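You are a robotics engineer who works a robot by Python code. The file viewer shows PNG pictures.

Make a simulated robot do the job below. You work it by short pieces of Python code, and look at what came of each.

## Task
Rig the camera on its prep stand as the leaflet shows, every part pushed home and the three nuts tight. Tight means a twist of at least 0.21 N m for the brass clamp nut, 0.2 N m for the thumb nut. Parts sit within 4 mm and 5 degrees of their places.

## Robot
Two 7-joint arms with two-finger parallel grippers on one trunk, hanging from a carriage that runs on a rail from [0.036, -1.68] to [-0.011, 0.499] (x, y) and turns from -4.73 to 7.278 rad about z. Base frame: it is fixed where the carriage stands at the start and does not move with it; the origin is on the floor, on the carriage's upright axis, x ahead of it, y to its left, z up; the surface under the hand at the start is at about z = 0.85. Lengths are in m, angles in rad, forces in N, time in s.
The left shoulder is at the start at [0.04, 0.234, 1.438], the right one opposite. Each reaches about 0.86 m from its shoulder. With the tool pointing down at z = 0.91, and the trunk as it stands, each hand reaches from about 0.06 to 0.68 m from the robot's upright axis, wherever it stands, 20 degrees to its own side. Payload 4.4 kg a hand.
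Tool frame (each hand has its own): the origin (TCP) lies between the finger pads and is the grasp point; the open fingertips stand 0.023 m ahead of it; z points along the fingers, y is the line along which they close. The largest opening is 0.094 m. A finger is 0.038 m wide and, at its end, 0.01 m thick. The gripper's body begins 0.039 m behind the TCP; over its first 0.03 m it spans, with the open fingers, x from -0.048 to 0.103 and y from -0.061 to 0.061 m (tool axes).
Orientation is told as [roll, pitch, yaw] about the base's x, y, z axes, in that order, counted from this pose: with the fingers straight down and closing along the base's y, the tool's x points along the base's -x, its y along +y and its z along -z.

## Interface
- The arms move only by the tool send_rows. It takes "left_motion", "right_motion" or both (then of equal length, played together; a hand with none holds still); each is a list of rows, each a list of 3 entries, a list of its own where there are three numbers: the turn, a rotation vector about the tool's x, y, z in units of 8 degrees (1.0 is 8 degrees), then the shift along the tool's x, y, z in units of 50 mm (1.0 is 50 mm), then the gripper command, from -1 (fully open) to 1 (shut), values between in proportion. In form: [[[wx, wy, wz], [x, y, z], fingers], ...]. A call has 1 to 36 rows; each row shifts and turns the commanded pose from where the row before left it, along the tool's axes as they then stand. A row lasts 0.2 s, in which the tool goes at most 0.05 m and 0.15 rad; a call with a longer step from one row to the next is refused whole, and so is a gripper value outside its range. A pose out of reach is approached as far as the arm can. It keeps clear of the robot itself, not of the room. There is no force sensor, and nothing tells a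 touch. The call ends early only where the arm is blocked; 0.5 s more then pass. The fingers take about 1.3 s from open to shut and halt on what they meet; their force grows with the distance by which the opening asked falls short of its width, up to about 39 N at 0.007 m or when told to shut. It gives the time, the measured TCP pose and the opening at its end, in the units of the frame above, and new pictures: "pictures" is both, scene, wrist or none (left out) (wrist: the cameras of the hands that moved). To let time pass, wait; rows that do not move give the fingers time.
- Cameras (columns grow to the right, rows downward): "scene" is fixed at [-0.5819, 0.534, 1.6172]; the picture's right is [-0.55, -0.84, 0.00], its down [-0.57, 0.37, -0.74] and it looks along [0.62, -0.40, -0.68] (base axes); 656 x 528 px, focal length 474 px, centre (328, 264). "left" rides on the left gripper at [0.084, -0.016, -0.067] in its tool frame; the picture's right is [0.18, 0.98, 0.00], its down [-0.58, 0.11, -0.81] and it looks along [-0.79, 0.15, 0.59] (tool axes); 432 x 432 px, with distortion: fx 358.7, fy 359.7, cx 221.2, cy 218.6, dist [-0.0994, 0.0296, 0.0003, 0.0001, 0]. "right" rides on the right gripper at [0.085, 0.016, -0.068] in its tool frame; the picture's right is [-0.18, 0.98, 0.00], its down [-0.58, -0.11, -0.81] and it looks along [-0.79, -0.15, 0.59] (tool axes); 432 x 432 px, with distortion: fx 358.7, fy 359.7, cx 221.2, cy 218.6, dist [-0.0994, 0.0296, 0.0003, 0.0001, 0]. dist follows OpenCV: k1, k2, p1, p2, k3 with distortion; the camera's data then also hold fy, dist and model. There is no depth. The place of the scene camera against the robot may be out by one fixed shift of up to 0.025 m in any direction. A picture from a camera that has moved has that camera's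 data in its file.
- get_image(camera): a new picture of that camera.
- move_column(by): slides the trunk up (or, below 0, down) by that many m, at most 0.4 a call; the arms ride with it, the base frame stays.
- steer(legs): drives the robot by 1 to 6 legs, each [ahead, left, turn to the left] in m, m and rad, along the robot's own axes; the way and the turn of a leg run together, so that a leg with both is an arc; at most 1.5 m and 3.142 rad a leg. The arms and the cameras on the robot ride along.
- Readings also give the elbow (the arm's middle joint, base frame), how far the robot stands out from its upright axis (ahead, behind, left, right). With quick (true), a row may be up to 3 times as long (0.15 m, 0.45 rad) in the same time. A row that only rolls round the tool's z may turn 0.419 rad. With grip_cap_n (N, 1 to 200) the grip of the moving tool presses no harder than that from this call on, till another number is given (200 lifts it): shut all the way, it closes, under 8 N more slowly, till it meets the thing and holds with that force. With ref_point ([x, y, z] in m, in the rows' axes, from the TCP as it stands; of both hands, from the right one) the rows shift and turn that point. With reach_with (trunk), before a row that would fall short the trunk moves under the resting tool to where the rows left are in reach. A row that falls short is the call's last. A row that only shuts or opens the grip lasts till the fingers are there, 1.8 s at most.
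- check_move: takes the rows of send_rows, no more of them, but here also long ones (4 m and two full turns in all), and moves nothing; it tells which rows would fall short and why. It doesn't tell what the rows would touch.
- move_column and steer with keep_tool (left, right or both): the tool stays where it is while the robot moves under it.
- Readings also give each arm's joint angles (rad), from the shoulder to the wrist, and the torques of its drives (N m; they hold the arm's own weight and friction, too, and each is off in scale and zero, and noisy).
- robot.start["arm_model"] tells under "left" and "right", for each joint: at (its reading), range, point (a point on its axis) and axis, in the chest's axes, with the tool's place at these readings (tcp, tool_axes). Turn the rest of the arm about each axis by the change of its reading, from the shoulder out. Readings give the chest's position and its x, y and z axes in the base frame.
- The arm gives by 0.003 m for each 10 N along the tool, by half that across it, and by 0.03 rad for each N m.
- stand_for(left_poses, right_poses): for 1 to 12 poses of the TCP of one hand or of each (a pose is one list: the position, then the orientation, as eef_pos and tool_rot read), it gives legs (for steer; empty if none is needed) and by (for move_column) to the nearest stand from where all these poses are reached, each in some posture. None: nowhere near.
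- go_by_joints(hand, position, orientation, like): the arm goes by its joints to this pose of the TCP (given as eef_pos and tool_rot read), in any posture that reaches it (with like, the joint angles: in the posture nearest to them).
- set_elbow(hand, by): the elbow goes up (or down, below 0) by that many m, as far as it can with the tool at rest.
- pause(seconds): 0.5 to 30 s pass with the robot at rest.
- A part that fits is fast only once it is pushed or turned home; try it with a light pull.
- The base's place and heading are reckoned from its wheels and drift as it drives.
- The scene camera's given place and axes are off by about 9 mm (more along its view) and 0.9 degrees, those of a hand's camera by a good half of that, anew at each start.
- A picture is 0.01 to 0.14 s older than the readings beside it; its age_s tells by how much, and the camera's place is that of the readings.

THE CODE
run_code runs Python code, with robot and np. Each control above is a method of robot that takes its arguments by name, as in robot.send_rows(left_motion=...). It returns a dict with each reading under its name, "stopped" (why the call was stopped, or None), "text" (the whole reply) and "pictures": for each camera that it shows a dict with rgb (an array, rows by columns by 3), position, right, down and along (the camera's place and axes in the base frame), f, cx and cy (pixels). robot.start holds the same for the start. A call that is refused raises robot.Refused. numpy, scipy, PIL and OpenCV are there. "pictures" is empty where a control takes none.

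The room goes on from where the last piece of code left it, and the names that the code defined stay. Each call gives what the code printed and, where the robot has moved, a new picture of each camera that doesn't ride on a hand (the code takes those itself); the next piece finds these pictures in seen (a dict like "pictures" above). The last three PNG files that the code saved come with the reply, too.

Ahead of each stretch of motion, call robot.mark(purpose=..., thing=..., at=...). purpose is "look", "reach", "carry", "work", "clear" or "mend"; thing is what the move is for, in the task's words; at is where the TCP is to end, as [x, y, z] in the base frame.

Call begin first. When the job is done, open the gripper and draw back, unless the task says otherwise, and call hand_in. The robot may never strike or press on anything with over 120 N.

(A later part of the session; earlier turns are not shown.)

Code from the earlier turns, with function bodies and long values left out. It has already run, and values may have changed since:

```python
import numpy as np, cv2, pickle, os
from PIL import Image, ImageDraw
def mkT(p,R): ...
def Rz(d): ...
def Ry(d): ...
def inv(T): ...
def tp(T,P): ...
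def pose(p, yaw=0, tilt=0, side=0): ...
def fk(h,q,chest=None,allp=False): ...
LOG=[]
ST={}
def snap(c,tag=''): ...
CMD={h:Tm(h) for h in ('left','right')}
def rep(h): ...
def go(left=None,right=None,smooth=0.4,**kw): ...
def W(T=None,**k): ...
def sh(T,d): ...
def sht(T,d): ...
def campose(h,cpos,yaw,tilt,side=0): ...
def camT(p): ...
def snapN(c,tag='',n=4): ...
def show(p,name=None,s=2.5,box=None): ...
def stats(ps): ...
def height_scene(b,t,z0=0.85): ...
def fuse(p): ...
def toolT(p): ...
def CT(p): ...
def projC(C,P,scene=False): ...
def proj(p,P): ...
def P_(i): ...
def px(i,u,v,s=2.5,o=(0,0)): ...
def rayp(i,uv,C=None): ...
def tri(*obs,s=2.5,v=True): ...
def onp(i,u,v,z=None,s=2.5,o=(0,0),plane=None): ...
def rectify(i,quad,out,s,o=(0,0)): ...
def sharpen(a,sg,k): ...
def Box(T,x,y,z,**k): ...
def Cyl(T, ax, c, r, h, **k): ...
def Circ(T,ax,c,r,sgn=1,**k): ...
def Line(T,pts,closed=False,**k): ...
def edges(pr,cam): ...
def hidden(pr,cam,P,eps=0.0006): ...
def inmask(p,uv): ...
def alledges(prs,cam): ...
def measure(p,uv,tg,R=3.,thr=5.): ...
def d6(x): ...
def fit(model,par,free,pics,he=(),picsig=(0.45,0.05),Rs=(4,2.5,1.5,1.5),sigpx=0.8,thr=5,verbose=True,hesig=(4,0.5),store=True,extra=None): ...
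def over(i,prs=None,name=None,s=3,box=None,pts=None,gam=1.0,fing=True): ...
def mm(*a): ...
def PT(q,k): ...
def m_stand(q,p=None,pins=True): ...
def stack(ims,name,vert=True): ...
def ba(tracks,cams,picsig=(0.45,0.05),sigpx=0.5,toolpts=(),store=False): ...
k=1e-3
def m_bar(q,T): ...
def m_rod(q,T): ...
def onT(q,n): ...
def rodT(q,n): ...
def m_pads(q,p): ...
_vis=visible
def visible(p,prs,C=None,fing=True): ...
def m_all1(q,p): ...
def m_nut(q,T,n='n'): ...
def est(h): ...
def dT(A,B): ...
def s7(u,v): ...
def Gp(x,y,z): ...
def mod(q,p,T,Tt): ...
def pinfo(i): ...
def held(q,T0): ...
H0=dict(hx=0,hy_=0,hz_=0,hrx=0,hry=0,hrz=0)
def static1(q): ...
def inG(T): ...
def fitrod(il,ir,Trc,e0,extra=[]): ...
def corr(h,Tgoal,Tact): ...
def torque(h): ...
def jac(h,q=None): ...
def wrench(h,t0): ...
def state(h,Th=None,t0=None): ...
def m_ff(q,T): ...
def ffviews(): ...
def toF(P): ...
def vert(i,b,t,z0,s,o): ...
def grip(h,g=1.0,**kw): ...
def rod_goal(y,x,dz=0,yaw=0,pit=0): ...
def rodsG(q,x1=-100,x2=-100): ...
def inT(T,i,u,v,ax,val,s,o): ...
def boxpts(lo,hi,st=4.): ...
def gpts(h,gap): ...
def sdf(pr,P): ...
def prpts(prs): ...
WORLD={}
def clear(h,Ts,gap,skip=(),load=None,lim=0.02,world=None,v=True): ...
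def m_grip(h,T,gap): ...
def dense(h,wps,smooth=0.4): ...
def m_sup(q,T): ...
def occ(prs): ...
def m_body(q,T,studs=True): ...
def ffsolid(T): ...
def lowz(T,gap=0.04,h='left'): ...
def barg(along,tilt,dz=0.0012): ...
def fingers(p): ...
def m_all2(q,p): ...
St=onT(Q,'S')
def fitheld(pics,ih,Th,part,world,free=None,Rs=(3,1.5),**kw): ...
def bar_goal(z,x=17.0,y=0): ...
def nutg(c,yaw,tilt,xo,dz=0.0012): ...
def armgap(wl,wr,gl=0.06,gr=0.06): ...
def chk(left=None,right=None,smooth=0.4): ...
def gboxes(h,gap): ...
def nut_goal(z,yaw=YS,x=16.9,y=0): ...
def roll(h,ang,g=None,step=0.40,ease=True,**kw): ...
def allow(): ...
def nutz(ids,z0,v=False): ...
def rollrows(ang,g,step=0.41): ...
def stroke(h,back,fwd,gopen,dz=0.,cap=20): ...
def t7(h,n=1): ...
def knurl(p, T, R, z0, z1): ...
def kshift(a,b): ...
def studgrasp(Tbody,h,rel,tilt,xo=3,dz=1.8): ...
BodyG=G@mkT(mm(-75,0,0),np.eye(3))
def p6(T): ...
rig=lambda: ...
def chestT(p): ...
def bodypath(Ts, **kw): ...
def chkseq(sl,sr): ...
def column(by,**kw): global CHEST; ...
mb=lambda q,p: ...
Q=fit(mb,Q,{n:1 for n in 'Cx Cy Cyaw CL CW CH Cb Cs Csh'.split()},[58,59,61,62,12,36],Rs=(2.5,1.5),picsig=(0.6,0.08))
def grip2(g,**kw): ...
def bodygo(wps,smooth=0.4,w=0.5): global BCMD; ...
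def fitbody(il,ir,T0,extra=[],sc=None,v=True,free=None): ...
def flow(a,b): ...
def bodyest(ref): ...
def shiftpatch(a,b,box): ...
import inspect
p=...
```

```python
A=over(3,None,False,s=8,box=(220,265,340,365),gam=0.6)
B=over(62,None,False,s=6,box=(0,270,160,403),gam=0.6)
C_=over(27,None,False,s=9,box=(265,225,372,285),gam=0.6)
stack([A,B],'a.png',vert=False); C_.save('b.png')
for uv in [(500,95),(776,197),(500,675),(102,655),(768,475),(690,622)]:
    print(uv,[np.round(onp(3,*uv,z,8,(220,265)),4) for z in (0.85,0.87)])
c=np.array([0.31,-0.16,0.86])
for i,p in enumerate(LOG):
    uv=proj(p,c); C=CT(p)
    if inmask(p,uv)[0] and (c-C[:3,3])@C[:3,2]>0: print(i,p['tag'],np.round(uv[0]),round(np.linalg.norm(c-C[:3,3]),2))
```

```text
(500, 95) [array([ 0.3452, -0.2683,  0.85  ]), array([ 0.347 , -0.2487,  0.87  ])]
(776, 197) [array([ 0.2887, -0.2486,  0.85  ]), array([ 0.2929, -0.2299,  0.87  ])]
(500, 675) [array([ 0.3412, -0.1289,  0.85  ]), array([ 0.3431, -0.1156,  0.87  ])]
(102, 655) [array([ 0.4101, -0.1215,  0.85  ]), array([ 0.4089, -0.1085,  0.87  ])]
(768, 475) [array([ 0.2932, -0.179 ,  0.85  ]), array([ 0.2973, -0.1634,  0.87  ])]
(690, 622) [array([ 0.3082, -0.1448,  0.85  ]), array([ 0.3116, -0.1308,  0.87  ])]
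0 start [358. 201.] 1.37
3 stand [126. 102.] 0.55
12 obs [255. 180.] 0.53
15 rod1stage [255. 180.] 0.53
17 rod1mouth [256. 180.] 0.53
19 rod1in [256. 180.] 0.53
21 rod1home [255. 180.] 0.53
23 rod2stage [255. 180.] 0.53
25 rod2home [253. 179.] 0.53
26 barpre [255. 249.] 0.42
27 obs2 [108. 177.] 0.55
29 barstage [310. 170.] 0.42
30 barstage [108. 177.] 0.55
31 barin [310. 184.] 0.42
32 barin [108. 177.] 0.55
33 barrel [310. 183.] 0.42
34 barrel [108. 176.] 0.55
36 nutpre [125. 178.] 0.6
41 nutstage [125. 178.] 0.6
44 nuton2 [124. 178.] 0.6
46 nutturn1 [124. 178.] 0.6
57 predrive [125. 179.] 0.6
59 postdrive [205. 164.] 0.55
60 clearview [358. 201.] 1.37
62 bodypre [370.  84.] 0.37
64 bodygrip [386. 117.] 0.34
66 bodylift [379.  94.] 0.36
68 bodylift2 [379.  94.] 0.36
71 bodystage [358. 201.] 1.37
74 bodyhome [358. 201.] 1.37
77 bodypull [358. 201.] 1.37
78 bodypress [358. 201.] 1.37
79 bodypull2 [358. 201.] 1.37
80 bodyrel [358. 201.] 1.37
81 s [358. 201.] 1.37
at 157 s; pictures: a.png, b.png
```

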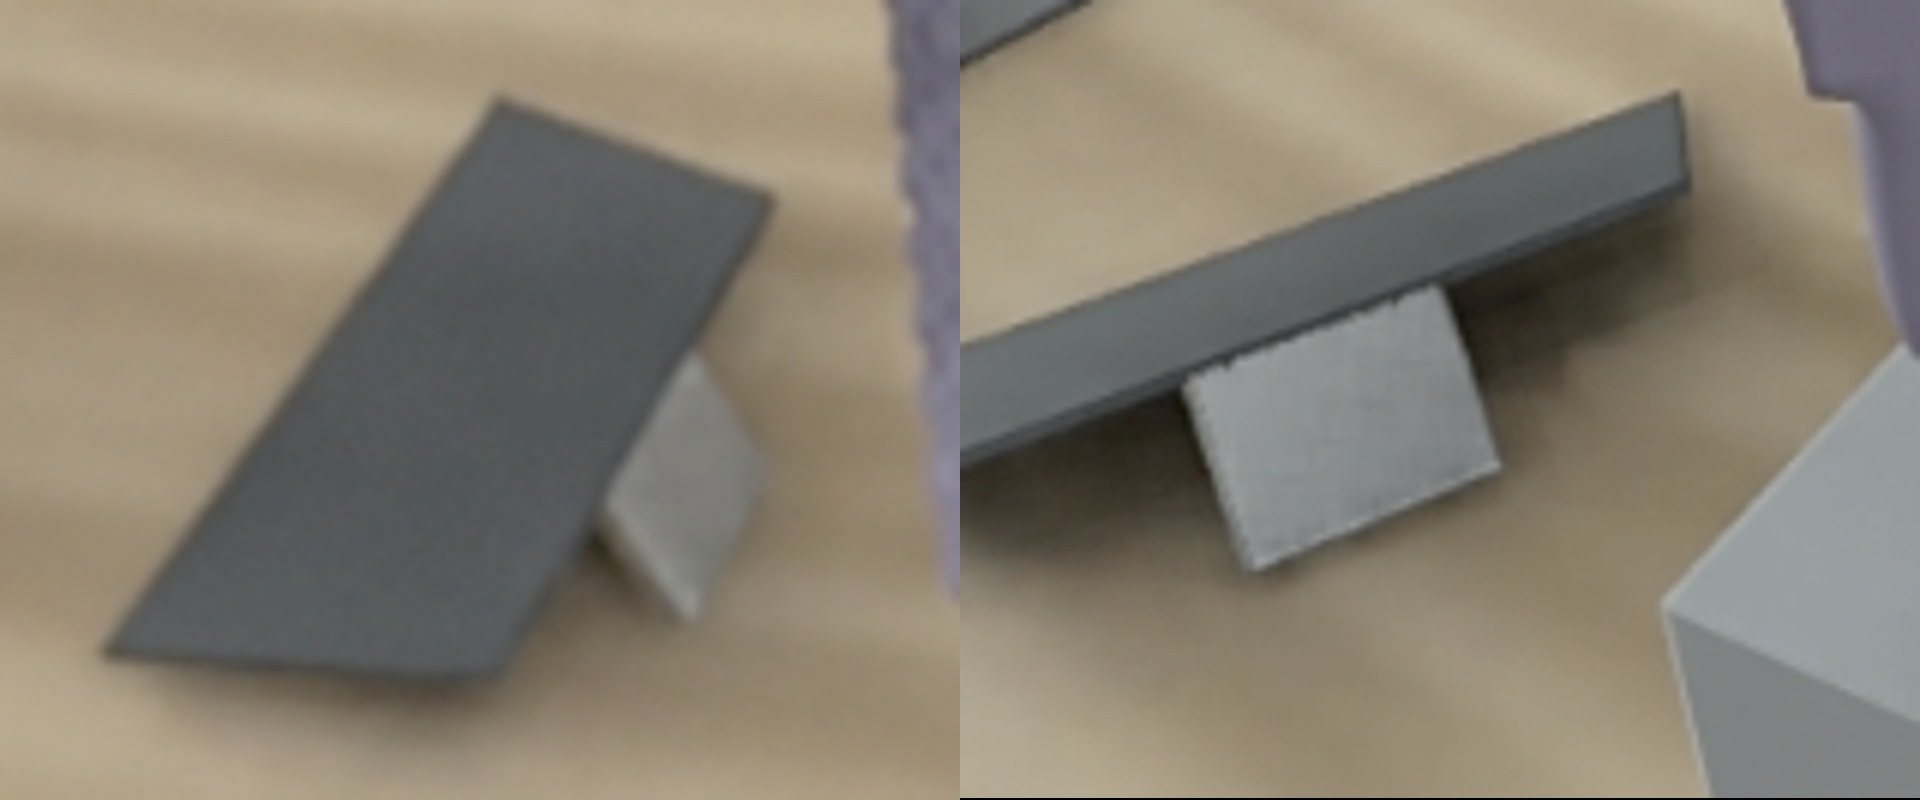

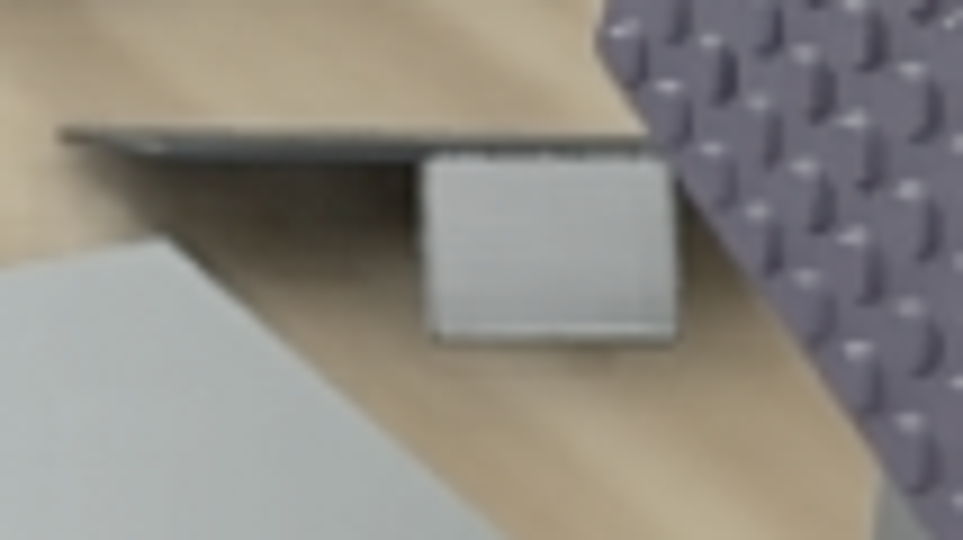

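```python
print(tri((3,500,95,8,(220,265)),(62,718,92,6,(0,270))))
print(tri((3,776,197,8,(220,265)),(62,730,187,6,(0,270))))
print(tri((3,768,475,8,(220,265)),(62,540,467,6,(0,270)),(27,678,330,9,(265,225))))
print(tri((3,690,622,8,(220,265)),(62,292,572,6,(0,270)),(27,435,332,9,(265,225))))
print(tri((3,102,655,8,(220,265)),(27,60,133,9,(265,225))))
print(tri((62,225,380,6,(0,270)),(27,425,158,9,(265,225))))
print(tri((62,480,287,6,(0,270)),(27,668,158,9,(265,225))))
```

```text
[ 0.3454 -0.2662  0.8519] miss mm [0.1, 0.1]
[ 0.3454 -0.2662  0.8519]
[ 0.2942 -0.2246  0.8758] miss mm [0.1, 0.1]
[ 0.2942 -0.2246  0.8758]
[ 0.2936 -0.1776  0.8528] miss mm [0.7, 0.2, 0.5]
[ 0.2936 -0.1776  0.8528]
[ 0.3087 -0.1428  0.8527] miss mm [0.1, 0.2, 0.2]
[ 0.3087 -0.1428  0.8527]
[ 0.4101 -0.1218  0.8499] miss mm [0.2, 0.2]
[ 0.4101 -0.1218  0.8499]
[ 0.33   -0.1518  0.873 ] miss mm [0.4, 0.4]
[ 0.33   -0.1518  0.873 ]
[ 0.3123 -0.1867  0.874 ] miss mm [0.2, 0.2]
[ 0.3123 -0.1867  0.874 ]
at 157 s; pictures: none, as the robot has not moved
```

```python
def flagT(q): return mkT(mm(q['Lx'],q['Ly'],q['Lz']),Rz(q['Lyaw'])@Ry(q['Lpit']))
def m_flag(q,T):
    Tp=T@mkT([0,0,0],Ry(-q['La']))
    o=[Box(T,(-q['Lt']/2*k,q['Lt']/2*k),(-q['Lw']/2*k,q['Lw']/2*k),(-q['LL']*k,-1*k),skip=('+z',))]
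    o.append(Line(Tp,[mm(q['Lp0'],-q['Lw0'],q['Lpz']),mm(q['Lp1'],-q['Lw1'],q['Lpz']),mm(q['Lp1'],q['Lw1'],q['Lpz']),mm(q['Lp0'],q['Lw0'],q['Lpz'])],closed=True))
    return o
def flagsolid(T,q=None):
    q=q or Q; Tp=T@mkT([0,0,0],Ry(-q['La'])); n=4; o=[m_flag(q,T)[0]]
    for i in range(n):
        a=q['Lp0']+(q['Lp1']-q['Lp0'])*i/n; b=q['Lp0']+(q['Lp1']-q['Lp0'])*(i+1)/n; w=q['Lw0']+(q['Lw1']-q['Lw0'])*(i+1)/n
        o.append(Box(Tp,(a*k,b*k),(-w*k,w*k),((q['Lpz']-2.5)*k,q['Lpz']*k)))
    return o
q0=dict(Lx=322.5,Ly=-169.7,Lz=873.5,Lyaw=-24.1,Lpit=45.5,La=25,Lt=4,Lw=39,LL=30,Lp0=-3,Lp1=65,Lw0=62,Lw1=79,Lpz=1.5)
qf=fit(lambda q,p:m_flag(q,flagT(q)),q0,dict(Lx=3,Ly=3,Lz=3,Lyaw=3,Lpit=3,La=3,Lt=1,Lw=2,LL=2,Lp0=2,Lp1=3,Lw0=3,Lw1=3,Lpz=.5),[3,62,64,66,27,29,59],picsig=None,Rs=(3,2,1.5),store=False)
Q.update(qf); Lt=flagT(Q)
stack([over(3,m_flag(Q,Lt),False,s=8,box=(220,265,340,365),gam=0.6),over(62,m_flag(Q,Lt),False,s=6,box=(0,270,160,403),gam=0.6)],'a.png',vert=False)
WORLD['flag']=flagsolid(Lt); WORLD['body']=m_body(Q,BodyG)+[Cyl(BodyG,'x',mm(0,0,67),0.031,(0.07,0.084))]
print(inG(BodyG), inG(St))
for tilt in(-35,-45,-55):
  for yo in (-8,-12,-16):
    T=pose(tp(St,mm(0,yo,30)),12.81-90,tilt); T=sh(T,[0,0,0.8498+0.0015-lowz(T,0.094)])
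    print(tilt,yo,np.round(T[:3,3],4)); clear('left',T,0.094,lim=0.03)
```

```text
Lx=322.00(0.67) Ly=-169.20(0.34) Lz=875.05(0.51) Lyaw=-24.00(0.20) Lpit=43.63(1.57) La=21.51(1.59) Lt=3.51(0.77) Lw=39.46(0.24) LL=31.42(0.58) Lp0=-4.85(0.89) Lp1=65.85(0.86) Lw0=62.46(0.71) Lw1=78.89(0.75) Lpz=1.65(0.48)
 pic 3 n 126 med 0.26 dpose mm [0. 0. 0.] deg [0. 0. 0.]
 pic 62 n 124 med 0.2 dpose mm [0. 0. 0.] deg [0. 0. 0.]
 pic 64 n 120 med 0.39 dpose mm [0. 0. 0.] deg [0. 0. 0.]
 pic 66 n 122 med 0.68 dpose mm [0. 0. 0.] deg [0. 0. 0.]
 pic 27 n 141 med 0.4 dpose mm [0. 0. 0.] deg [0. 0. 0.]
 pic 29 n 17 med 0.29 dpose mm [0. 0. 0.] deg [0. 0. 0.]
 pic 59 n 39 med 0.78 dpose mm [0. 0. 0.] deg [0. 0. 0.]
(array([-75.,  -0.,   0.]), array([ 0.,  0., -0.])) (array([ 163.7 ,  -43.62, -111.54]), array([ 0.  ,  0.  , 11.57]))
-35 -8 [ 0.3157 -0.0155  0.881 ]
  clear: tip+/table 1.3, tip-/table 1.3, tip-/sup 2.7, tip+/sup 3.2, fin-/sup 5.3, fin+/sup 5.5, rail/sup 9.2, rail/rods 13.0, body/rods 14.2
-35 -12 [ 0.3165 -0.0194  0.881 ]
  clear: tip+/table 1.3, tip-/table 1.3, tip-/sup 2.7, tip+/sup 3.2, fin-/sup 7.3, fin+/sup 7.4, rail/sup 11.6, rail/rods 16.3, cam/rods 17.5
-35 -16 [ 0.3174 -0.0233  0.881 ]
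  clear: tip+/table 1.3, tip-/table 1.3, tip-/sup 2.7, tip+/sup 3.2, fin+/sup 9.5, fin-/sup 9.5, rail/sup 13.7, cam/rods 17.5, rail/rods 19.5
-45 -8 [ 0.3157 -0.0155  0.881 ]
  clear: tip+/table 1.3, tip-/table 1.3, tip-/sup 2.7, tip+/sup 3.2, fin-/sup 4.6, fin+/sup 4.8, rail/sup 13.2, fin+/table 17.2, fin-/table 17.2
-45 -12 [ 0.3165 -0.0194  0.881 ]
  clear: tip+/table 1.3, tip-/table 1.3, tip-/sup 2.7, tip+/sup 3.2, fin+/sup 7.0, fin-/sup 7.0, rail/sup 16.1, fin+/table 17.2, fin-/table 17.2
-45 -16 [ 0.3174 -0.0233  0.881 ]
  clear: tip+/table 1.3, tip-/table 1.3, tip-/sup 2.7, tip+/sup 3.2, fin+/sup 9.6, fin-/sup 9.6, xbox/flag 15.8, fin+/table 17.2, fin-/table 17.2
-55 -8 [ 0.3157 -0.0155  0.8801]
  clear: tip+/table 1.3, tip-/table 1.3, tip-/sup 2.7, tip+/sup 3.2, fin-/sup 3.5, fin+/sup 3.9, xbox/flag 8.6, fin+/table 14.1, fin-/table 14.1
-55 -12 [ 0.3165 -0.0194  0.8801]
  clear: tip+/table 1.3, tip-/table 1.3, tip-/sup 2.7, tip+/sup 3.2, fin-/sup 5.9, fin+/sup 6.0, xbox/flag 6.0, fin+/table 14.1, fin-/table 14.1
-55 -16 [ 0.3174 -0.0233  0.8801]
  clear: tip+/table 1.3, tip-/table 1.3, tip-/sup 2.7, tip+/sup 3.2, xbox/flag 3.7, fin+/sup 8.8, fin-/sup 8.9, fin+/table 14.1, fin-/table 14.1
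at 157 s; pictures: a.png
```

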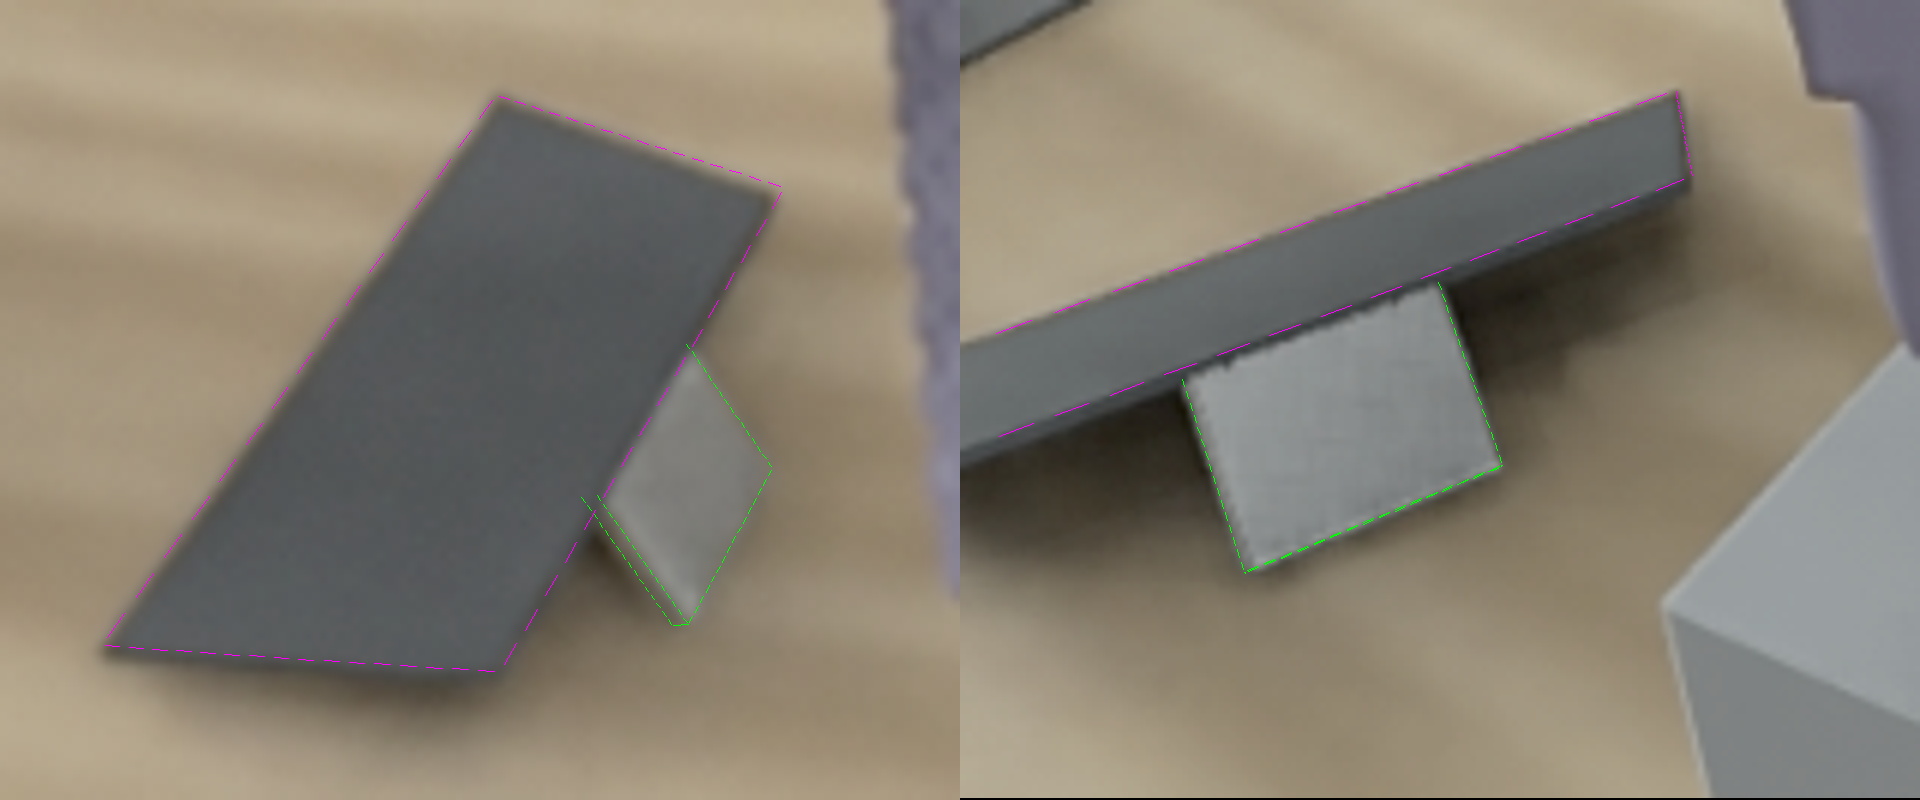

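```python
c=np.array([-0.055,0.188,0.91])
for i,p in enumerate(LOG):
    uv=proj(p,c); C=CT(p)
    if p['cam']!='scene' and inmask(p,uv)[0] and (c-C[:3,3])@C[:3,2]>0: print(i,p['tag'],np.round(uv[0]),round(np.linalg.norm(c-C[:3,3]),2))
Tg=pose(tp(St,mm(0,-15,30)),12.81-90,-45); Tg=sh(Tg,[0,0,0.8498+0.0018-lowz(Tg,0.094)])
Tpre=sht(Tg,[0,0,-0.05])
wl=[W(sh(CMD['left'],[0,0,0.045])),W(pose([0.24,-0.03,1.16],-110,-10),g=-1),W(pose([0.325,-0.075,1.03],-80,-42)),W(Tpre)]
clear('left',dense('left',wl)[3:],0.094,lim=0.03)
chk(wl+[W(Tg)])
print(ST['text'][-1500:])
```

```text
5 standfront [133. 219.] 0.47
56 predrive [274. 193.] 0.52
58 postdrive [208. 220.] 0.6
61 bodypre [ 71. 230.] 0.58
65 bodylift [ 70. 239.] 0.58
67 bodylift2 [ 70. 238.] 0.58
  clear: tip+/rods 26.1
18 rows: every row is in reach
clock: 156.1
left_eef_pos: [0.1271, 0.0346, 1.1114]
left_tool_rot: [0.001, -0.212, -2.488]
left_finger_gap: 0.0051
left_joint angles: [0.384, 0.794, -1.302, 2.365, 0.468, -1.471, 0.49]
left_joint torques: [6.22, 4.22, 0.86, 5.19, -0.27, 0.3, 0.02]
left_elbow: [0.4733, 0.1247, 1.2693]
right_eef_pos: [0.0231, 0.0286, 1.1125]
right_tool_rot: [0.001, -0.24, 0.656]
right_finger_gap: 0.0056
right_joint angles: [1.206, 0.218, -2.061, 2.042, 1.03, -1.038, -0.244]
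right_joint torques: [15.0, -5.01, 9.27, 1.02, -0.39, 0.75, -0.36]
right_elbow: [-0.2927, -0.1003, 1.3819]
left joints allow a turn about the tool's z of: [4.363, -3.84]
right joints allow a turn about the tool's z of: [3.142, -2.618]
trunk travel left (down, up): [-0.666, 0.104]
robot x, y, heading: [-0.0061, 0.2826, -1.578]
stands out: [0.462, 0.094, 0.553, 0.364]
chest position: [-0.0064, 0.2805, 1.5295]
chest axes: [[-0.0034, -1.0, 0.0], [1.0, -0.0034, -0.0006], [0.0006, 0.0, 1.0]]
at 157 s; pictures: scene
```

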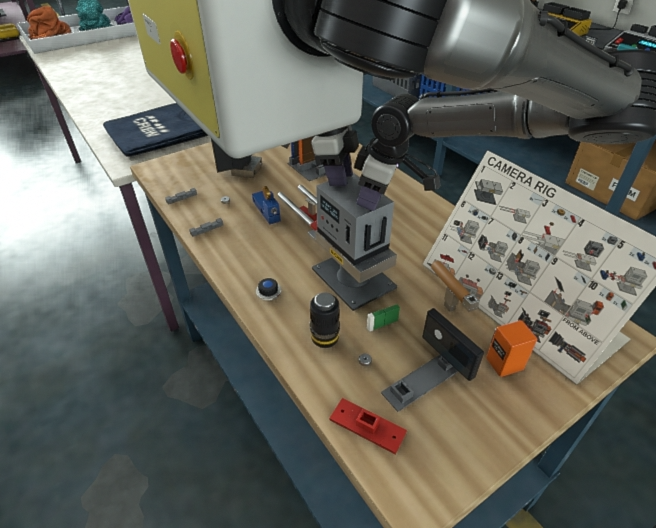

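```python
def crop(i,c,r,prs=None,size=480,gam=0.7,pts=None,fing=True):
    p=P_(i); uv=proj(p,np.array(c,float))[0]; C=CT(p); d=(np.array(c)-C[:3,3])@C[:3,2]; f=474 if p['cam']=='scene' else 359
    if p['cam']!='scene': uv=431-uv
    h=max(8,int(r*f/d)); box=(int(uv[0])-h,int(uv[1])-h,int(uv[0])+h,int(uv[1])+h); s=size/(2*h)
    I=over(p,prs,False,s=s,box=box,gam=gam,pts=pts,fing=fing); ImageDraw.Draw(I).text((4,4),f"{p['id']} s={s:.3f} o={box[:2]}",fill='#ffffff'); CROP[p['id']]=(s,box[:2]); return I
CROP={}
def grid(ims,name,n=3):
    w=max(i.width for i in ims); h=max(i.height for i in ims); O=Image.new('RGB',(w*min(n,len(ims)),h*((len(ims)+n-1)//n)))
    for j,i in enumerate(ims): O.paste(i,(w*(j%n),h*(j//n)))
    O.save(name)
grid([crop(i,c,0.08,size=640,gam=0.55) for i in (81,5,56,58,61,7)],'a.png')
```

```text
at 157 s; pictures: a.png
```

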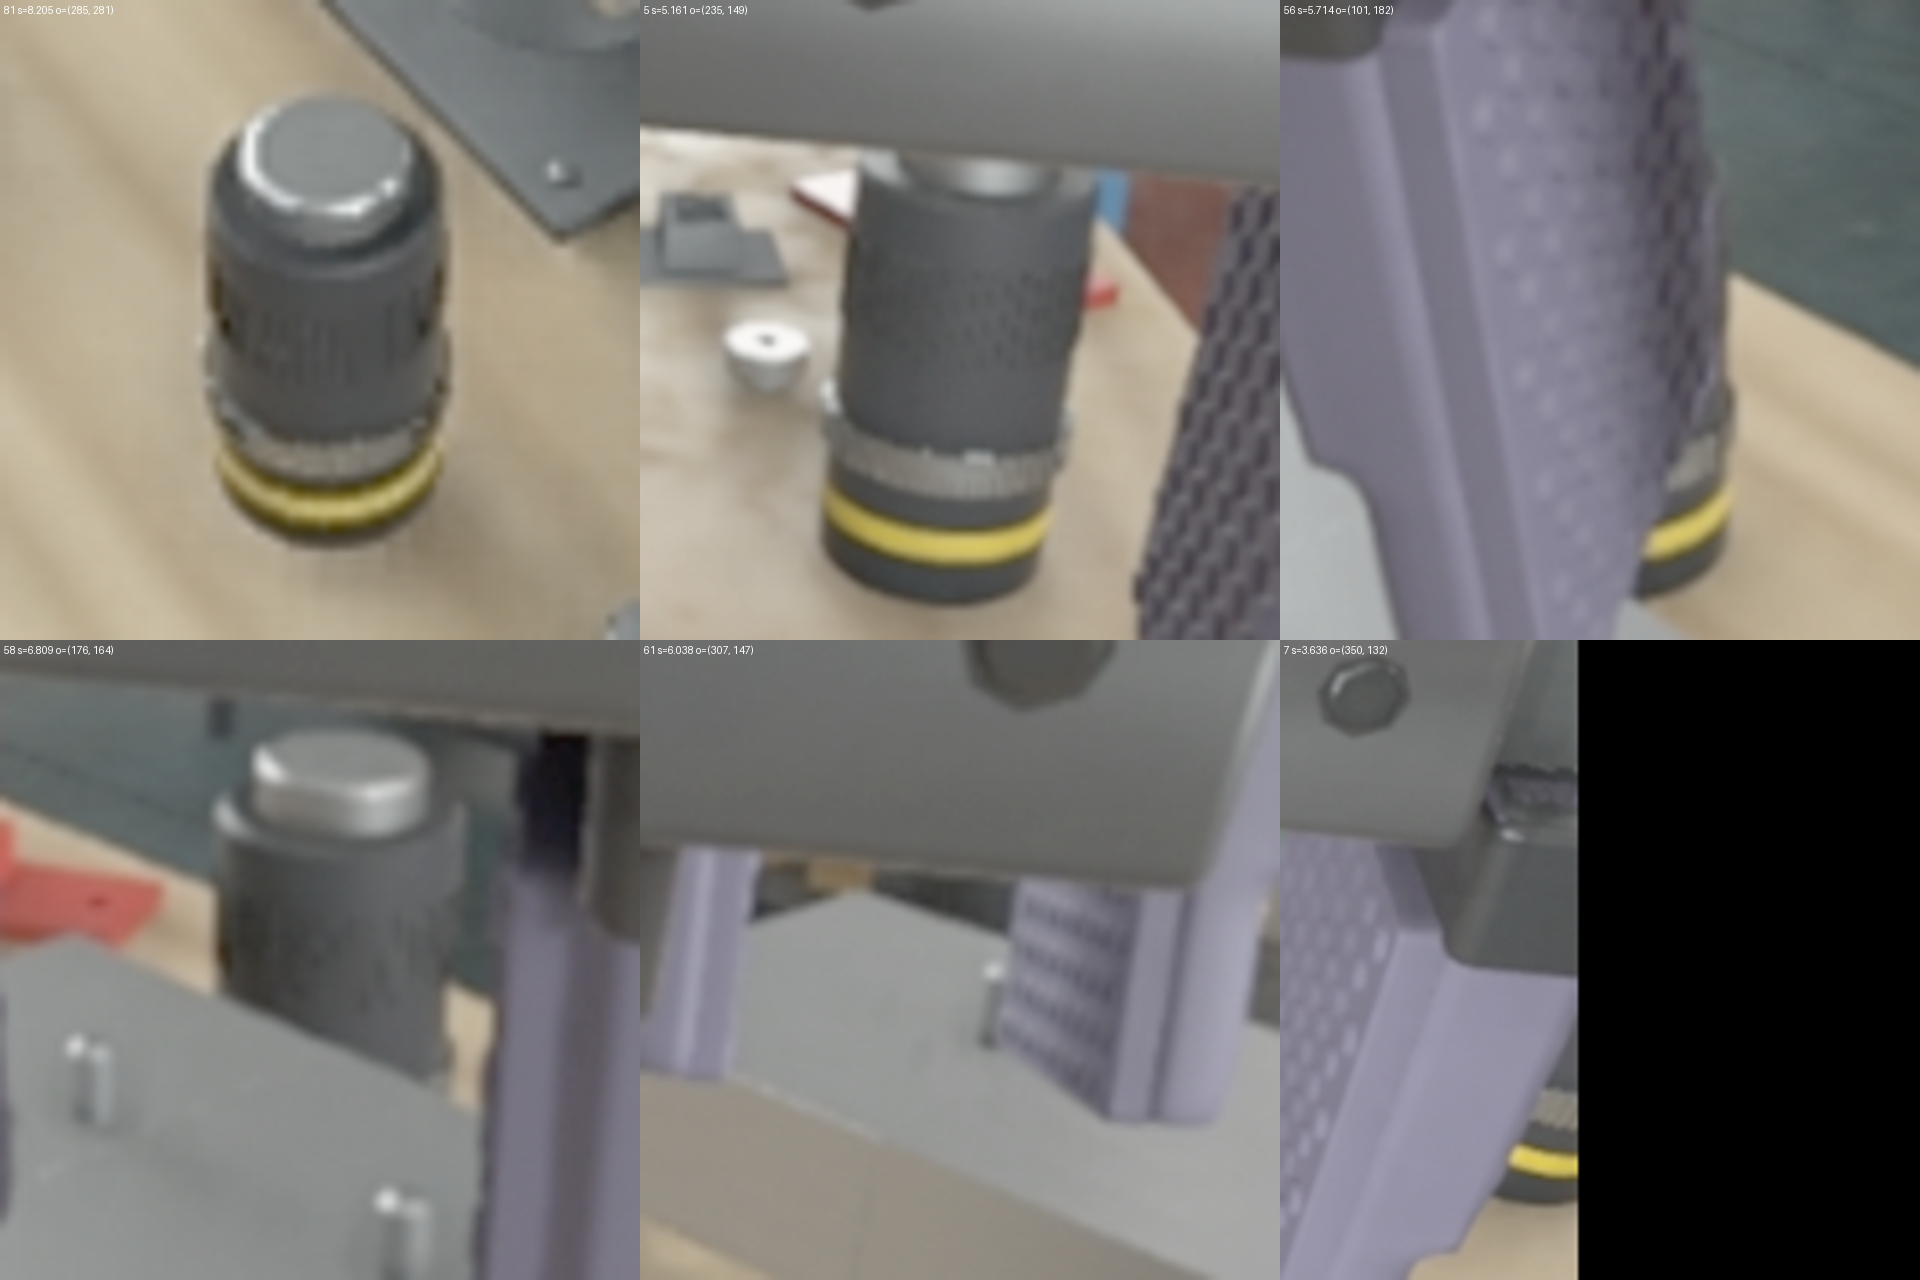

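```python
def m_lens(q,T):
    z=mm(0,0,0)
    return [Cyl(T,'z',z,q['eR']*k,(0,q['eH']*k),n=4),Cyl(T,'z',z,q['emR']*k,(q['eH']*k,q['eT']*k)),Cyl(T,'z',z,q['egR']*k,(q['eg0']*k,q['eg1']*k)),Cyl(T,'z',z,(q['eR']+.3)*k,(q['ey0']*k,q['ey1']*k),skip=('side',))]
q0=dict(ex=-55,ey=188,eR=28.5,eH=108,emR=20,eT=120,egR=31,eg0=29,eg1=39,ey0=11,ey1=19)
print(onp(81,325,155,0.97,*CROP[81]),onp(81,328,462,0.85,*CROP[81]),tri((81,325,153,*CROP[81]),(58,342,122,*CROP[58])))
lensT=lambda q:mkT(mm(q['ex'],q['ey'],Q['tz']),np.eye(3))
qe=fit(lambda q,p:m_lens(q,lensT(q))+occ(m_stand(Q)),q0,{a:4 for a in q0},[81,5,58,7,56],picsig=None,Rs=(5,3,2,1.5),store=False)
grid([crop(i,c,0.08,m_lens(qe,lensT(qe)),size=640,gam=0.55) for i in (81,5,58)],'a.png')
```

```text
[-0.0502  0.1849  0.9646] miss mm [0.1, 0.1]
[-0.0552  0.1879  0.97  ] [-0.0501  0.1849  0.85  ] [-0.0502  0.1849  0.9646]
ex=-49.77(0.23) ey=184.50(0.17) eR=28.70(0.17) eH=107.46(0.43) emR=20.61(0.45) eT=114.99(0.47) egR=31.17(0.32) eg0=31.84(0.43) eg1=42.28(0.45) ey0=12.93(0.39) ey1=20.20(0.38)
 pic 81 n 388 med 0.3 dpose mm [0. 0. 0.] deg [0. 0. 0.]
 pic 5 n 253 med 0.2 dpose mm [0. 0. 0.] deg [0. 0. 0.]
 pic 58 n 210 med 0.4 dpose mm [0. 0. 0.] deg [0. 0. 0.]
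 pic 7 n 1 med 0.21 dpose mm [0. 0. 0.] deg [0. 0. 0.]
 pic 56 n 62 med 0.33 dpose mm [0. 0. 0.] deg [0. 0. 0.]
at 157 s; pictures: a.png
```

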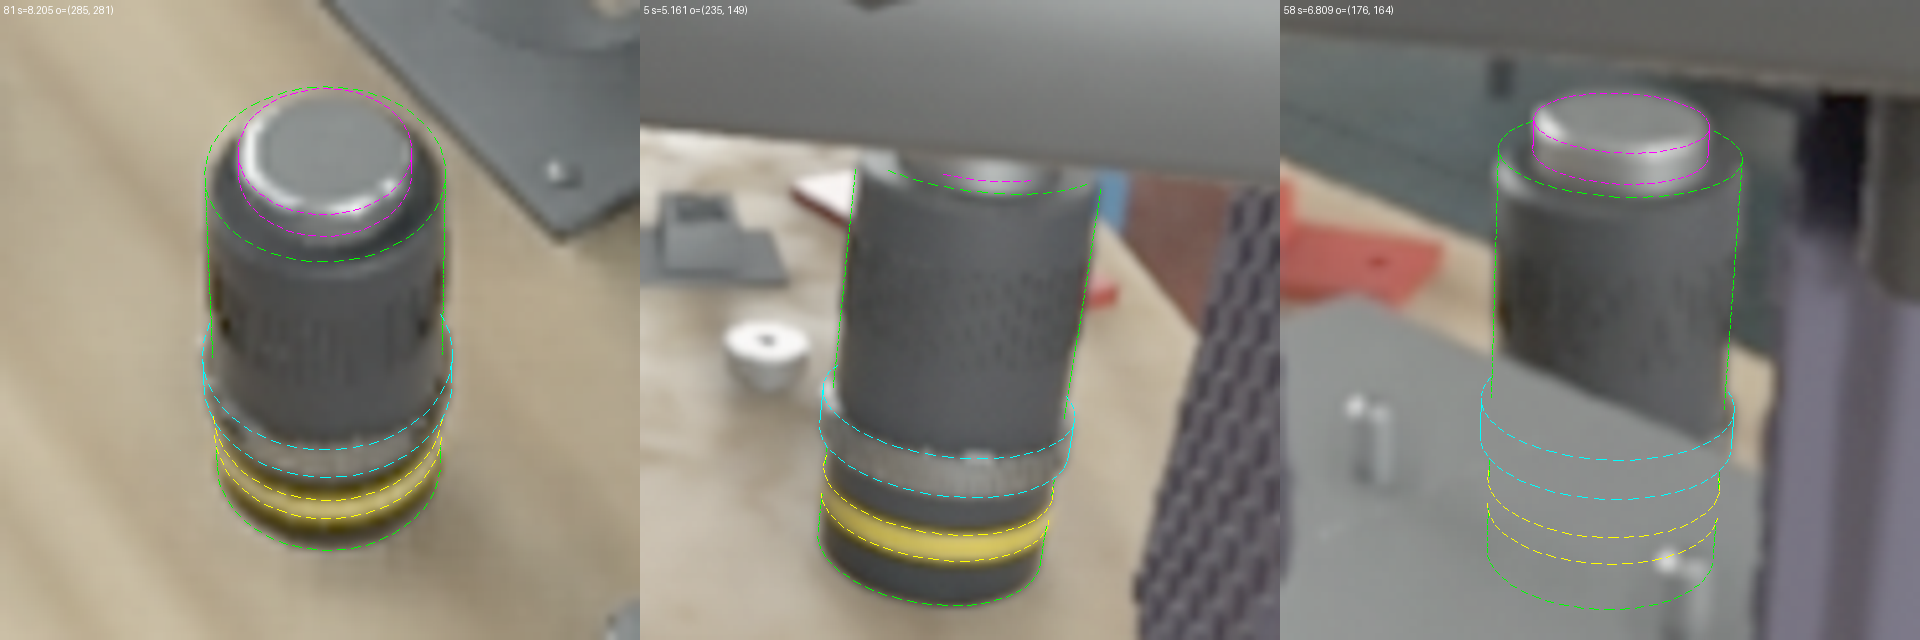

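```python
Q.update(qe); Q['eH']=103.; Et=lensT(Q); WORLD['lens']=m_lens(Q,Et)
def HP(p,yaw,roll,pit=0):
    """horizontal tool pointing to heading yaw, pitched down by pit; roll 0 = camera on top"""
    return pose(p,yaw+180,-90+pit)@mkT([0,0,0],Rz(roll))
ec=Et[:3,3]
Tl=pose(ec+[0,0,0.088],-90); Tlpre=sh(Tl,[0,0,0.085])
wr=[W(sh(CMD['right'],[0,0,0.045])),W(pose([-0.03,0.11,1.13],-30,5),g=-1),W(Tlpre)]
clear('right',dense('right',wr)[3:],0.094,lim=0.04)
chk(None,wr+[W(Tl),W(sh(Tl,[0,0,0.05])),W(mkT([0.10,0.17,1.03],Ry(-90)@Tl[:3,:3]))])
armgap(wl,wr,0.094,0.094)
print(np.round(HP([0,0,0],0,90)[:3,:3],2),np.round(Ry(-90)@Tl[:3,:3],2))
for r in (0,90,-90):
  for pit,yw in ((0,181),(30,181),(0,211)):
    print(r,pit,yw,robot.stand_for(left_poses=[p6(HP(Gp(x,0,67),yw,r,pit)) for x in(100,130)])['text'][:200])
```

```text
clear: tip-/body 17.6
35 rows: every row is in reach
hands apart mm [27.5, 32.2, 34.6, 55.5, 82.0, 100, 100, 100, 100, 100, 100, 100, 100, 100, 100, 100, 100, 100, 100, 100]
[[-0. -0.  1.]
 [-1. -0. -0.]
 [ 0. -1. -0.]] [[-0.  0.  1.]
 [ 1.  0.  0.]
 [-0.  1. -0.]]
code97:14: UserWarning: Gimbal lock detected. Setting third angle to zero since it is not possible to uniquely determine all angles.
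  print(r,pit,yw,robot.stand_for(left_poses=[p6(HP(Gp(x,0,67),yw,r,pit)) for x in(100,130)])['text'][:200])
0 0 181 legs: []
by: -0.1
0 30 181 legs: []
by: 0.0
0 0 211 legs: []
by: 0.0
90 0 181 legs: []
by: -0.1
90 30 181 legs: []
by: 0.0
90 0 211 legs: []
by: 0.0
-90 0 181 legs: []
by: -0.1
-90 30 181 legs: []
by: 0.0
-90 0 211 legs: []
by: 0.0
at 157 s; pictures: scene
```

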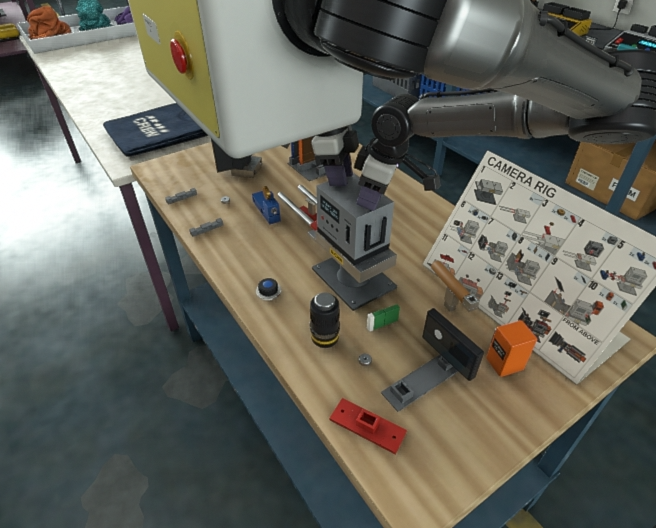

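```python
robot.mark(purpose='reach',thing='lens support',at=Tpre[:3,3].tolist())
wl=[W(sh(CMD['left'],[0,0,0.045]),v=0.12),W(pose([0.24,-0.03,1.16],-110,-10),g=-1),W(pose([0.325,-0.075,1.03],-80,-42)),W(Tpre,v=0.15)]
wr[0]['v']=0.12
go(wl,wr)
pl=snapN('left','suppre'); pr=snapN('right','lenspre'); ps=snapN('scene','suppre')
over(pl,m_sup(Q,St)+rig(),'a.png',s=4); over(pr,m_lens(Q,Et),'b.png',s=4)
print(pl['id'],shiftpatch(LOG[74],ps,(318,205,392,262)),shiftpatch(LOG[81],ps,(318,205,392,262)))
```

```text
left pos [ 0.3242 -0.0576  0.918 ] err mm [-0.8 -0.8  1.3] deg [-0.24 -0.35 -0.27] gap 0.094 q [ 0.47  0.57 -1.04  0.92  1.29 -1.63  0.44]
right pos [-0.0484  0.1845  1.0226] err mm [ 1.4  0.  -0.2] deg [ 0.06  0.11 -0.24] gap 0.0944 q [ 0.42  0.42 -1.85  2.12  0.29 -1.61  1.85]
82 [ 1.18 -0.03] [ 1.13 -0.57]
at 162 s; pictures: scene, a.png, b.png
```

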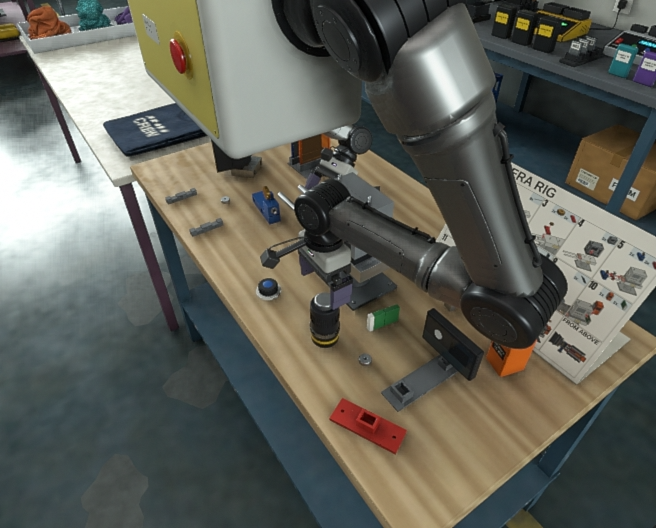

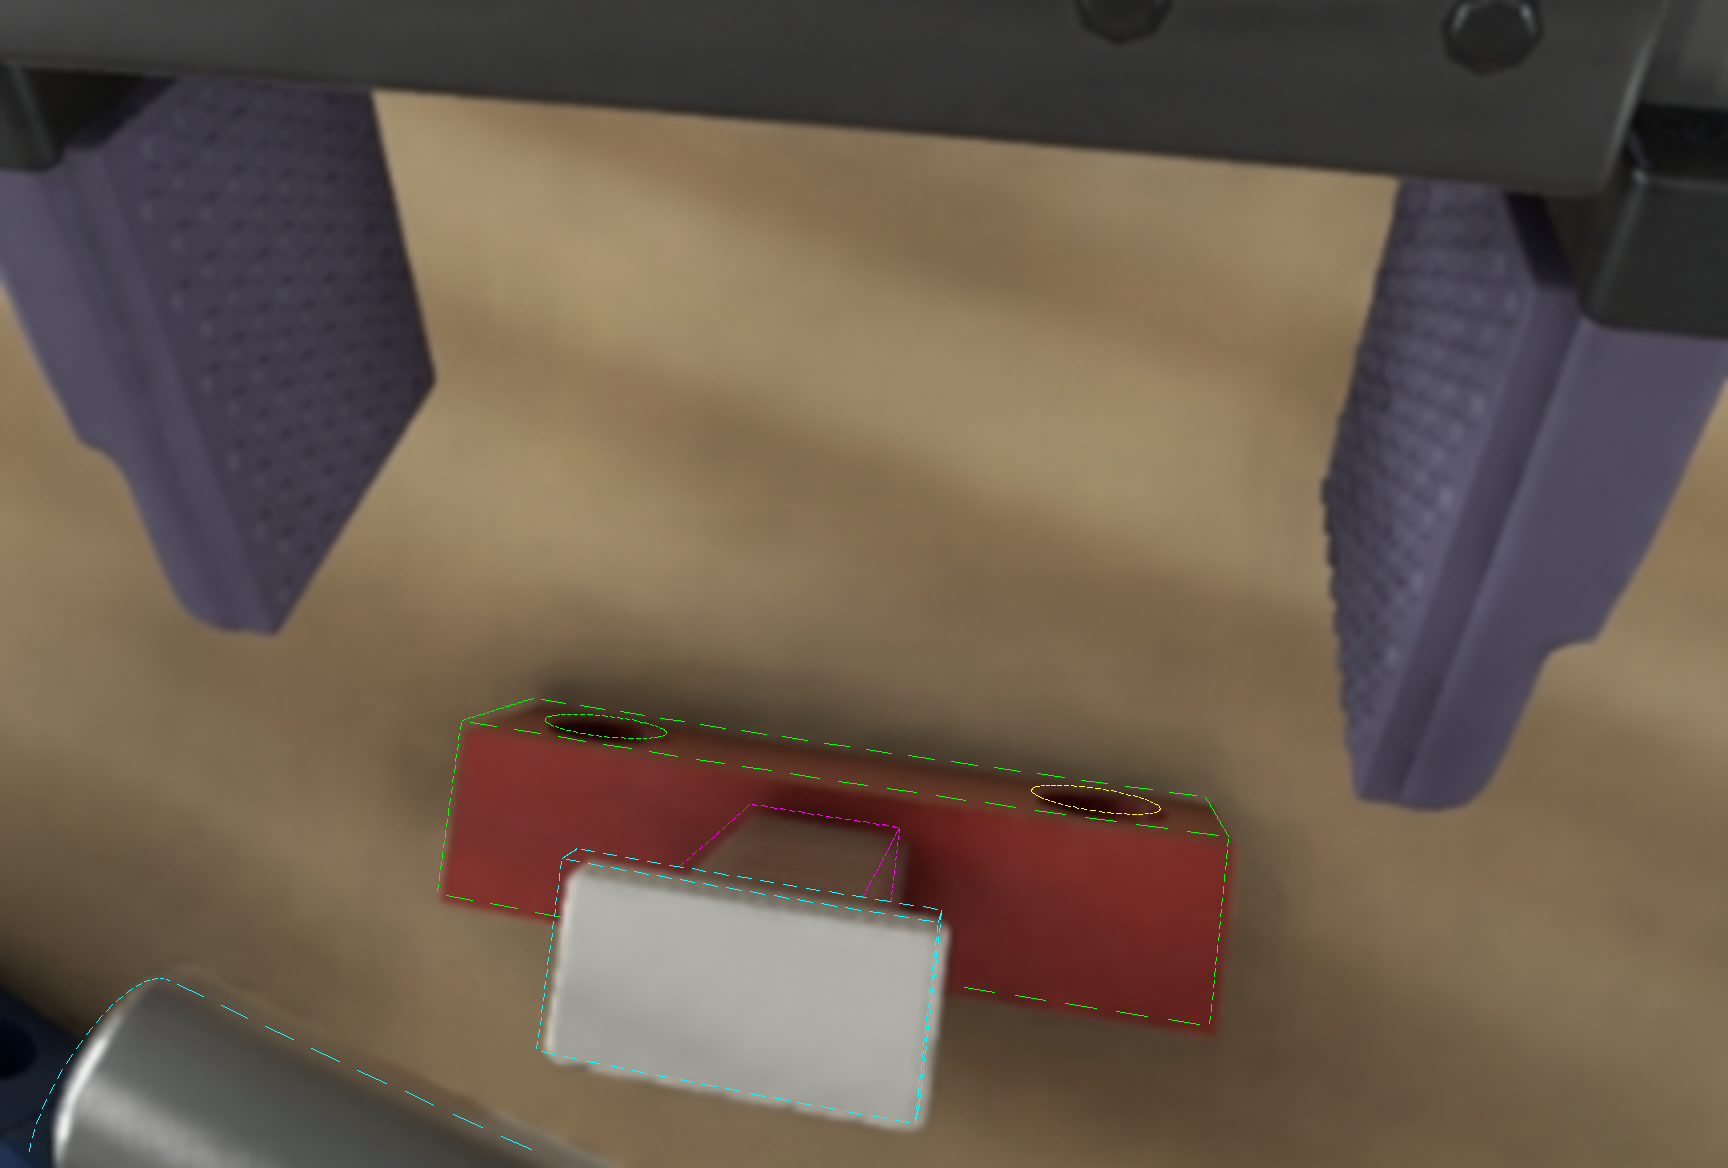

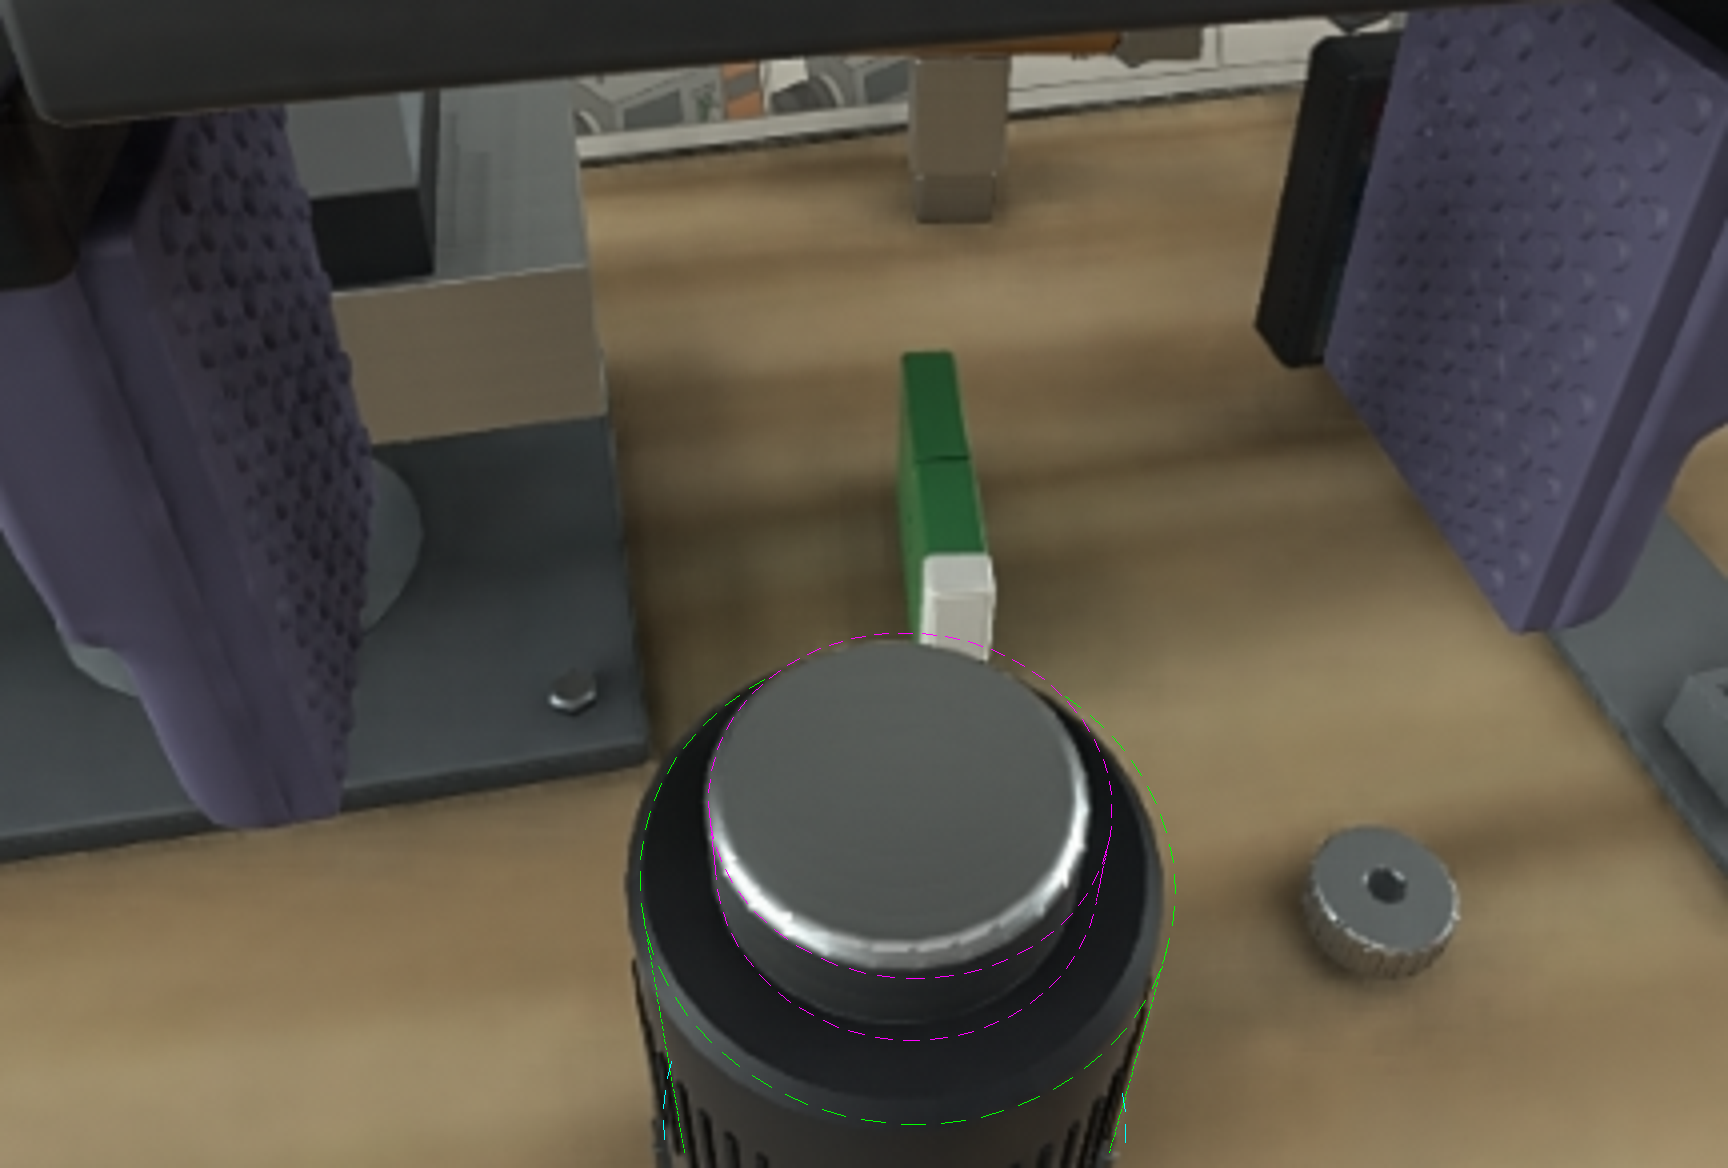

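```python
q=fit(lambda q,p:m_sup(q,onT(q,'S')),Q,dict(Sx=2,Sy=2,Syaw=1,SL=.5,SW=.3,SH=.3,Spx=1,Spy=1,SpH=1,Ssx=1,Ssy=1,SsH=1),[82],picsig=None,Rs=(4,2.5,1.5),store=False)
St2=onT(q,'S'); print(dT(St2,St))
Ecur=toolT(LOG[82]); print('fused-cmd',dT(Ecur,CMD['left']))
OFF=inv(Ecur)@CMD['left']
Tg=pose(tp(St2,mm(0,-15,30)),q['Syaw']-90,-45); Tg=sh(Tg,[0,0,0.8498+0.002-lowz(Tg,0.094)])
print(dT(Tg@OFF,sht(CMD['left'],[0,0,0.05])))
clear('left',dense('left',[W(Tg)]),0.094,world={**WORLD,'sup':m_sup(q,St2)})
```

```text
Sx=313.21(0.05) Sy=-7.15(0.09) Syaw=12.73(0.11) SL=88.14(0.22) SW=20.01(0.16) SH=24.37(0.26) Spx=17.21(0.42) Spy=11.52(0.28) SpH=65.45(0.41) Ssx=32.60(0.13) Ssy=17.10(0.12) SsH=65.88(0.29)
 pic 82 n 329 med 0.2 dpose mm [0. 0. 0.] deg [0. 0. 0.]
(array([-0.67,  0.58,  0.  ]), array([ 0.  ,  0.  , -0.08]))
fused-cmd (array([-0.55, -1.07,  0.53]), array([-0.23, -0.32, -0.25]))
(array([-0.14,  1.65, -0.33]), array([0.23, 0.32, 0.17]))
  clear: tip+/table 1.8, tip-/table 1.8, tip+/sup 2.9, tip-/sup 2.9, fin+/sup 9.2, fin-/sup 9.2, xbox/flag 17.3, fin+/table 17.7, fin-/table 17.7
at 162 s; pictures: none, as the robot has not moved
```

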